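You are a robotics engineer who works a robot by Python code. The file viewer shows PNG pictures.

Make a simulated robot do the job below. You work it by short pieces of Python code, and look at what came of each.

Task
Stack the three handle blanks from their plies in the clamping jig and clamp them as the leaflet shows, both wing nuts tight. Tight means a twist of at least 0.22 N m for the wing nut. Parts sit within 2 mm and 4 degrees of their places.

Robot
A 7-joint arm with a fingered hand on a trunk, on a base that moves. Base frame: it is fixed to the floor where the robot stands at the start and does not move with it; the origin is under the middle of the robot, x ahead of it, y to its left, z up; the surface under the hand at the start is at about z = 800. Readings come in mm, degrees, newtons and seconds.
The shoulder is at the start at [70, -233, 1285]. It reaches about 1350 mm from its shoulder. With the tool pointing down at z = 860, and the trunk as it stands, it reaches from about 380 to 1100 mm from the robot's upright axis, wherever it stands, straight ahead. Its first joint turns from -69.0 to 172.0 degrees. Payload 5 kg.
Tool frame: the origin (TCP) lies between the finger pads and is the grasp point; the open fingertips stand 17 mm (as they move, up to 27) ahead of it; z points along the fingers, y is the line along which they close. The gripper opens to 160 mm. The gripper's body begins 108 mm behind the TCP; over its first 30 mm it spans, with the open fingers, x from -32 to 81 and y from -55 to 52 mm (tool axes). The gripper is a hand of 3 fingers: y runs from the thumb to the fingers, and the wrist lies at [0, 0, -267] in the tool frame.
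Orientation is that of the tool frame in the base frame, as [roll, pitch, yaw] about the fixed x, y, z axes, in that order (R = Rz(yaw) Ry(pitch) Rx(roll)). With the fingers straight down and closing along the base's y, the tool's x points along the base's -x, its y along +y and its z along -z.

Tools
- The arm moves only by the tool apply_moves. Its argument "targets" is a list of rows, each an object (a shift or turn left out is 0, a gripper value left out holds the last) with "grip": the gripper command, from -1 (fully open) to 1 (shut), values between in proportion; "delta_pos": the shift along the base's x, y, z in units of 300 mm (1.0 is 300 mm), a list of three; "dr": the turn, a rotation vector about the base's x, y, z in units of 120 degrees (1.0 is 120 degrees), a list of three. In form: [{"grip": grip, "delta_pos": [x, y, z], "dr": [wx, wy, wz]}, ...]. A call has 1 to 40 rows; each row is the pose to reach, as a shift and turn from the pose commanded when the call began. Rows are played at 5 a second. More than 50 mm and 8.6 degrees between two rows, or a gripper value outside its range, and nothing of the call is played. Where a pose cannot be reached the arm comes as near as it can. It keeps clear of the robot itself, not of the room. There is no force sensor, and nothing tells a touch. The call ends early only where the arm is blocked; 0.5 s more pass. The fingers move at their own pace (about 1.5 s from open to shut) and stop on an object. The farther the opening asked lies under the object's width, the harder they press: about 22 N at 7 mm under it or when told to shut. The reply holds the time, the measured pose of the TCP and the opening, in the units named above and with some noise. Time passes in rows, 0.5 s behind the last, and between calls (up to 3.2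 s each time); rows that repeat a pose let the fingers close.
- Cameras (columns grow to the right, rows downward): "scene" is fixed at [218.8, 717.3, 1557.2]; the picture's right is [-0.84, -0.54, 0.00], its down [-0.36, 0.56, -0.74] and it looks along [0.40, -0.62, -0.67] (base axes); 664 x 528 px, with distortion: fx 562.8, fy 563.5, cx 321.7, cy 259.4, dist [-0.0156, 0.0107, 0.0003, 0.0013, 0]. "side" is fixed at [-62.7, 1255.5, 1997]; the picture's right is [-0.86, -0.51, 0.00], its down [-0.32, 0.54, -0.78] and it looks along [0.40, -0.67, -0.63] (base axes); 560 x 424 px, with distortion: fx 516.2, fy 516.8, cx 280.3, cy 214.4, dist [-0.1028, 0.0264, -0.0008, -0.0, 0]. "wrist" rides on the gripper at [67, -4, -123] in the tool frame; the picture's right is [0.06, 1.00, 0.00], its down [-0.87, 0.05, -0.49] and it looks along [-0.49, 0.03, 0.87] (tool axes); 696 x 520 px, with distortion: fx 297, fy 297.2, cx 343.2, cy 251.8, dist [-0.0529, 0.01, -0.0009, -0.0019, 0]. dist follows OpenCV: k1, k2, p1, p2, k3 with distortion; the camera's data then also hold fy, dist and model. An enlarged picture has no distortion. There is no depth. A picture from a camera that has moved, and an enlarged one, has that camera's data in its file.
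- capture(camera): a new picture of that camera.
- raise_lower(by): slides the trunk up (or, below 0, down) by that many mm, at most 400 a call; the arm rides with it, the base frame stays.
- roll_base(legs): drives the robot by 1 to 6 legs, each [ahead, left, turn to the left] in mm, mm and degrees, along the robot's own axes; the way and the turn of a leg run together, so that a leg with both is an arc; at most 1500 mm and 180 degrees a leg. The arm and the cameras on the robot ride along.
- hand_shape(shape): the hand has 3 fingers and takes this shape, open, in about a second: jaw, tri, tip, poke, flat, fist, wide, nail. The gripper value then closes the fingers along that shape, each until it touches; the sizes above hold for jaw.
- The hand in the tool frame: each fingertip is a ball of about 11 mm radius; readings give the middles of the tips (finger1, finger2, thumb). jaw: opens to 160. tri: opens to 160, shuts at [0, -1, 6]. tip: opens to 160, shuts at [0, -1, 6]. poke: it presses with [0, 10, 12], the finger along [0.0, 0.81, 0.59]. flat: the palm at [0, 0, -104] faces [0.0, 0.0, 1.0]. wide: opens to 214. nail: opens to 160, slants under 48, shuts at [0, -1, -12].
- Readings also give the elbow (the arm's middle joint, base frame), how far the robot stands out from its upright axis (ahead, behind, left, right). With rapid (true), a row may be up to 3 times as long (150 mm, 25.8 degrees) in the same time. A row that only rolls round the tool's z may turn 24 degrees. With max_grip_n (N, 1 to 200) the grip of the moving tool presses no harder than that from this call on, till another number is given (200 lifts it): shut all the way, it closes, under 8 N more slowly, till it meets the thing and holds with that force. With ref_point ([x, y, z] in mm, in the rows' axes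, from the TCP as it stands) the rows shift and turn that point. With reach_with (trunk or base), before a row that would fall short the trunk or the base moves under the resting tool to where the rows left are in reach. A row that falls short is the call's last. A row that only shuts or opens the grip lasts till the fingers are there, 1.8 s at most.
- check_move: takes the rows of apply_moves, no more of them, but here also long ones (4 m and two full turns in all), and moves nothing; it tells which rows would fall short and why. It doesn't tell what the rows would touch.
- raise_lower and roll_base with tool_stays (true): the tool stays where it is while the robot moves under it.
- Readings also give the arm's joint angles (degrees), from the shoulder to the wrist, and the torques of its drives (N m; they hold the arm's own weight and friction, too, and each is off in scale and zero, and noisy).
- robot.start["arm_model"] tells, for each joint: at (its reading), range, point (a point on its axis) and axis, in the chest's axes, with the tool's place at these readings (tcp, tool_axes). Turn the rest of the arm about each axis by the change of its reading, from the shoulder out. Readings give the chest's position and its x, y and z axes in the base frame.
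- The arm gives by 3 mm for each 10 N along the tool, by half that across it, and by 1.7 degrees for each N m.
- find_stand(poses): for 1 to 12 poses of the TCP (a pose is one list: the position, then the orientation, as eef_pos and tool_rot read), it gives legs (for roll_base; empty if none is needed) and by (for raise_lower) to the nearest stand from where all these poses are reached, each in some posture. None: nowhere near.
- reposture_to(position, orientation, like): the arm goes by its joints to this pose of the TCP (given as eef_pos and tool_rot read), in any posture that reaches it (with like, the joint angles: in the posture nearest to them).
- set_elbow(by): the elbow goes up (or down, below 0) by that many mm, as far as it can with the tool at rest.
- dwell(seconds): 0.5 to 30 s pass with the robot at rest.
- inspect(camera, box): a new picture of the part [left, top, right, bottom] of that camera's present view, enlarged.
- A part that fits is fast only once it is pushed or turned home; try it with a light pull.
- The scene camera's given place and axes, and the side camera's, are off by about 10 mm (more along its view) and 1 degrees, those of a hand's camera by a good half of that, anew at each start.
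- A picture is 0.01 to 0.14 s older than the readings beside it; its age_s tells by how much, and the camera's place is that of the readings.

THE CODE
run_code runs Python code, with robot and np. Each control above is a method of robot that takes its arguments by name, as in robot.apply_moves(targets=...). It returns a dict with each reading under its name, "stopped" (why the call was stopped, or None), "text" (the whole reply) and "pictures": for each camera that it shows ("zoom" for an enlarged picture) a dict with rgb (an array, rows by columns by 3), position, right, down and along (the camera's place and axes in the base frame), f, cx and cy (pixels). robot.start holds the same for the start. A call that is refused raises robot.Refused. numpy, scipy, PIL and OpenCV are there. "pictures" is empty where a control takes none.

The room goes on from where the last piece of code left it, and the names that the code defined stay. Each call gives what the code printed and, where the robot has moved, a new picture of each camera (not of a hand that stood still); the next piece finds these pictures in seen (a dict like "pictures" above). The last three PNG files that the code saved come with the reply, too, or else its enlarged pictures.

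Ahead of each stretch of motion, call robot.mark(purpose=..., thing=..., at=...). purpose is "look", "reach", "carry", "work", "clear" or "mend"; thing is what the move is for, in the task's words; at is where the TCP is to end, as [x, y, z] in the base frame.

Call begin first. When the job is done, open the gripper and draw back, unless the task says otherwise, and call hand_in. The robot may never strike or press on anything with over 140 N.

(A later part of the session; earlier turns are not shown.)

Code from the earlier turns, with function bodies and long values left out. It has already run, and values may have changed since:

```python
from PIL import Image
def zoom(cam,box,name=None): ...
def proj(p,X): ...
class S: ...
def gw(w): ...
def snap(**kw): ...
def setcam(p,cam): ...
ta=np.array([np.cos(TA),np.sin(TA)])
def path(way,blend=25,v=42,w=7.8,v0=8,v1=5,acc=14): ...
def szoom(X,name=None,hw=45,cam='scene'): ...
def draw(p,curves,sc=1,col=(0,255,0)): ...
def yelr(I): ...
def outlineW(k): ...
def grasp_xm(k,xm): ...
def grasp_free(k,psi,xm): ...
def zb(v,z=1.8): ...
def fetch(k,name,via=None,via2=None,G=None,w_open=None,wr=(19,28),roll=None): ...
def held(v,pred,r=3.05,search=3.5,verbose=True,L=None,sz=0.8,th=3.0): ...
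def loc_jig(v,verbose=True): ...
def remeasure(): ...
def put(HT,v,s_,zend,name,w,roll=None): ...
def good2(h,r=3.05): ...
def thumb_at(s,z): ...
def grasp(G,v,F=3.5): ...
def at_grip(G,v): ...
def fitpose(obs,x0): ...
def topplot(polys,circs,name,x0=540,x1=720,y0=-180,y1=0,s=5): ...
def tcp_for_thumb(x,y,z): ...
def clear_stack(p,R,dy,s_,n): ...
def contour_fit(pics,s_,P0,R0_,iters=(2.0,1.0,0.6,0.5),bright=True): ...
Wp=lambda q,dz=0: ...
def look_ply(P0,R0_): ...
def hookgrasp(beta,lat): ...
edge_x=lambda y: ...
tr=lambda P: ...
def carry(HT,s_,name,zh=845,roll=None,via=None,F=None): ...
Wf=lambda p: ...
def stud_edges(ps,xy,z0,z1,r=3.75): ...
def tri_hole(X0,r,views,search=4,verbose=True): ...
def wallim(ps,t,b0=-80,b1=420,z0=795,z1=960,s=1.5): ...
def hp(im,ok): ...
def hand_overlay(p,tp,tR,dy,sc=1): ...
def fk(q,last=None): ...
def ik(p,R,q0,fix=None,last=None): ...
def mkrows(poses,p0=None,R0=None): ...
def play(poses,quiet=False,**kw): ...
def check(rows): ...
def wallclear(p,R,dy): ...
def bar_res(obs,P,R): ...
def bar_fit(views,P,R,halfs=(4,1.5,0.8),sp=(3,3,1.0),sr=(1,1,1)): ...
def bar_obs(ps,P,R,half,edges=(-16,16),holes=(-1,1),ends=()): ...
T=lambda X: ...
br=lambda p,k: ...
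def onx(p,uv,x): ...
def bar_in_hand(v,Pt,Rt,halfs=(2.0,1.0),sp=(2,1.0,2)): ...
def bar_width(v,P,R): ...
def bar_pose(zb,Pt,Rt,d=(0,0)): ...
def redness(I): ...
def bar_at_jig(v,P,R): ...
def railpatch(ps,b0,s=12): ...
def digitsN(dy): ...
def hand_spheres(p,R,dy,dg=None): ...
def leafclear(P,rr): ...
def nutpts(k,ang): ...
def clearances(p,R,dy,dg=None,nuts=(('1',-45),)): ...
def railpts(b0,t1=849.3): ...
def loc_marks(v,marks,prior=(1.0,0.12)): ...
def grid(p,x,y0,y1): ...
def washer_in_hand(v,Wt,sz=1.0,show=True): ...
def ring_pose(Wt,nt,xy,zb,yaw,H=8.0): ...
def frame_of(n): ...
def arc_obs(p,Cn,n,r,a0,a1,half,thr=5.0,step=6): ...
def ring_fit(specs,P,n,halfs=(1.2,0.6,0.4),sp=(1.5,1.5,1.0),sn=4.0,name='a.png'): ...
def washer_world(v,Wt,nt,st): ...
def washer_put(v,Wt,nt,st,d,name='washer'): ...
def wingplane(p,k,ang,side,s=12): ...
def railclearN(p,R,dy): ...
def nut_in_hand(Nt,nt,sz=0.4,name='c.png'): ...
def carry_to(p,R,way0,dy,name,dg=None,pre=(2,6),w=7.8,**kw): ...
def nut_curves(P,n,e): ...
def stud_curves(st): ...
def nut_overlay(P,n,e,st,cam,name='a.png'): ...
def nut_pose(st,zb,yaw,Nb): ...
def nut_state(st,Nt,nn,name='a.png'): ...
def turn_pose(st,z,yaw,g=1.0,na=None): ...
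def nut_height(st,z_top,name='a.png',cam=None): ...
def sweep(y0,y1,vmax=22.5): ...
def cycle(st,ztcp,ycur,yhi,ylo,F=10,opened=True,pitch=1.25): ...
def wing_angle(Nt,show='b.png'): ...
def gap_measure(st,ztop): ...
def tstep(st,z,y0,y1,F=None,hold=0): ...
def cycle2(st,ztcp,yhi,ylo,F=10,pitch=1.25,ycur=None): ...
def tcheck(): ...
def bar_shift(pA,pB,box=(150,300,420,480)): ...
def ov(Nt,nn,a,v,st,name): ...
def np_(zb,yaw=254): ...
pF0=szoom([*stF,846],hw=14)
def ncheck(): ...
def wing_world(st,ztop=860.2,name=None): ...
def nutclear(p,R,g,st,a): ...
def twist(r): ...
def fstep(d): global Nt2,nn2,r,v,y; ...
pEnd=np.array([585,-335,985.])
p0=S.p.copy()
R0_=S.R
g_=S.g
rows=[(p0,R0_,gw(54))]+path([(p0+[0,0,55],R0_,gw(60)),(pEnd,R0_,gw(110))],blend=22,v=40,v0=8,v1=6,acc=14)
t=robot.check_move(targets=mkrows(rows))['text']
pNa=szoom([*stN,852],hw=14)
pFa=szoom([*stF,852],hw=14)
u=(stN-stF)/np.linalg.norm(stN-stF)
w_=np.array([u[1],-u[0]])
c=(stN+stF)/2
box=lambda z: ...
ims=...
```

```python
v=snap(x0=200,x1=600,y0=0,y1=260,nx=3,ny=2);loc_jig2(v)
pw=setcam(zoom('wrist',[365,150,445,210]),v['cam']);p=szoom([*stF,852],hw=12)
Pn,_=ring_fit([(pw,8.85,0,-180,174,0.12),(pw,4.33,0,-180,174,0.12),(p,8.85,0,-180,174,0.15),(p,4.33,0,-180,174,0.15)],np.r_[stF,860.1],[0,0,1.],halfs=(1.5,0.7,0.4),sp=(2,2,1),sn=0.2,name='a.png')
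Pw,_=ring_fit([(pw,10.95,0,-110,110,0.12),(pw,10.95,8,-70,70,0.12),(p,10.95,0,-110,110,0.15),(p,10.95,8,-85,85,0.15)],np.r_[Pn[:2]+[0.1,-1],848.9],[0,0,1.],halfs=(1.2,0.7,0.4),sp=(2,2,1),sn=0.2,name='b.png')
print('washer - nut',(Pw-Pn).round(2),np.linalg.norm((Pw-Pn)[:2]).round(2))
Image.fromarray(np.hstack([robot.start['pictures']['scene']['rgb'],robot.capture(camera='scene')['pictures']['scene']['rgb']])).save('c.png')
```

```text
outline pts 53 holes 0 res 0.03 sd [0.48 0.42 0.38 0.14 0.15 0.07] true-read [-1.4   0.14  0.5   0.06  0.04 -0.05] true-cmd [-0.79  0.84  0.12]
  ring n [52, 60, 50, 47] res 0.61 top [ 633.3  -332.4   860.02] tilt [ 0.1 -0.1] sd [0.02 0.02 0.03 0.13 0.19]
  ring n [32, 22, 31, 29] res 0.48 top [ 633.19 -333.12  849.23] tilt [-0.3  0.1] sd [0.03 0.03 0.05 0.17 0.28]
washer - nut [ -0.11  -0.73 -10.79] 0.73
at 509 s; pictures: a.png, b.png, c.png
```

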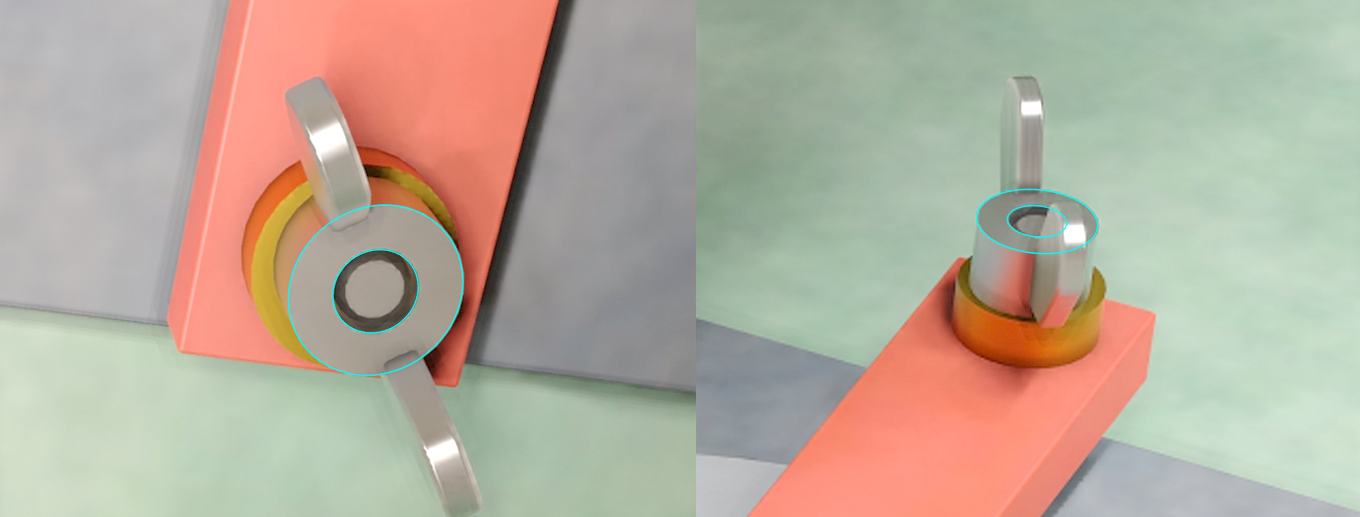

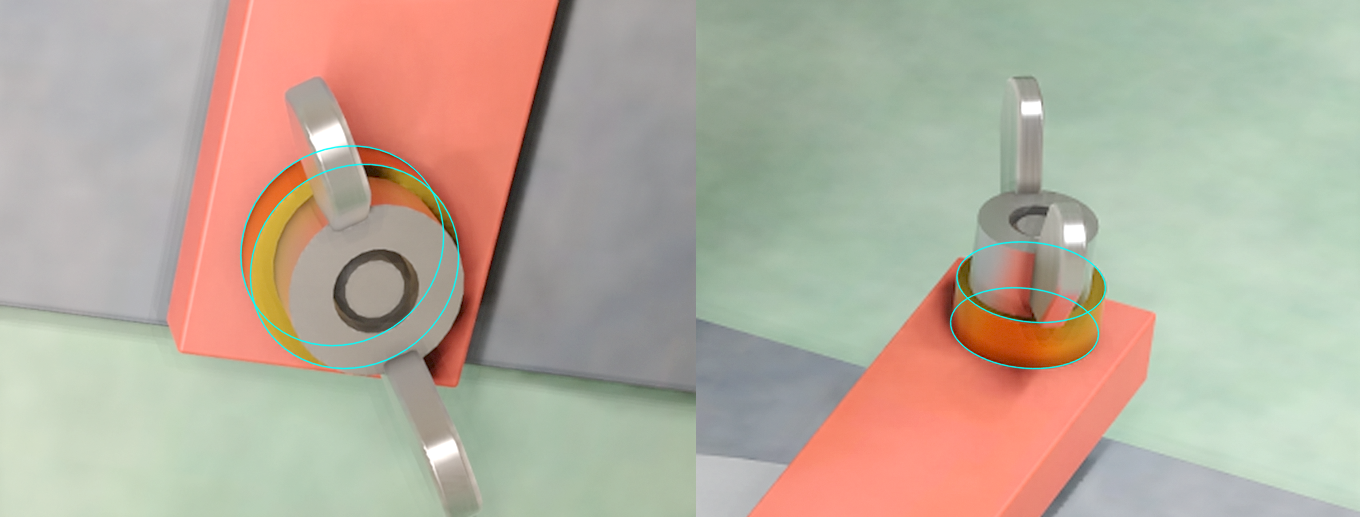

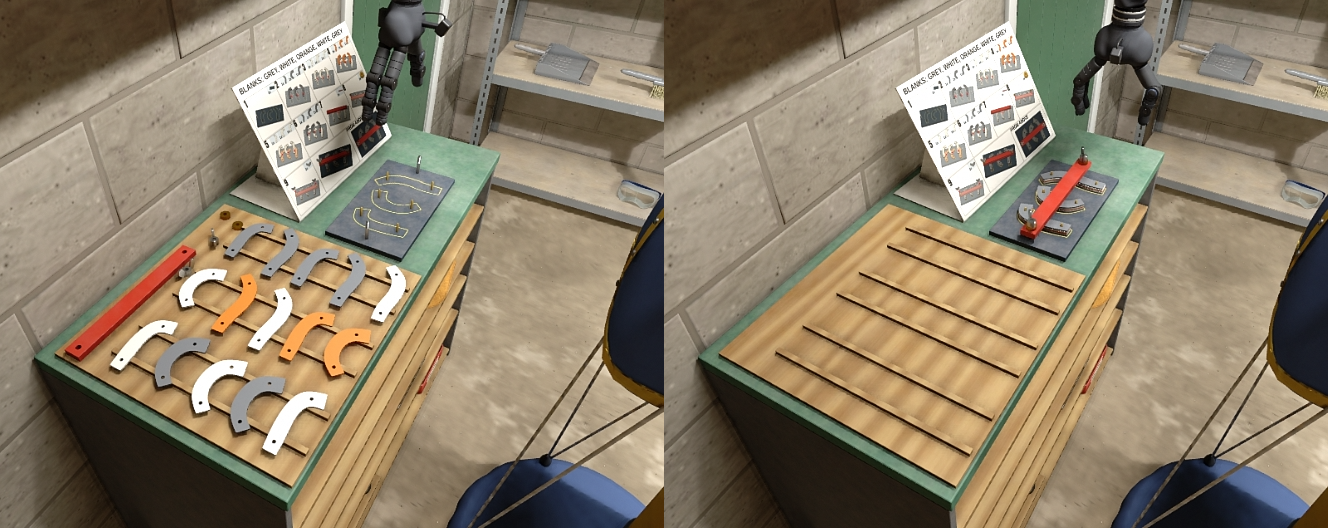

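Request:
hand_in()

```text
Handed in.
```

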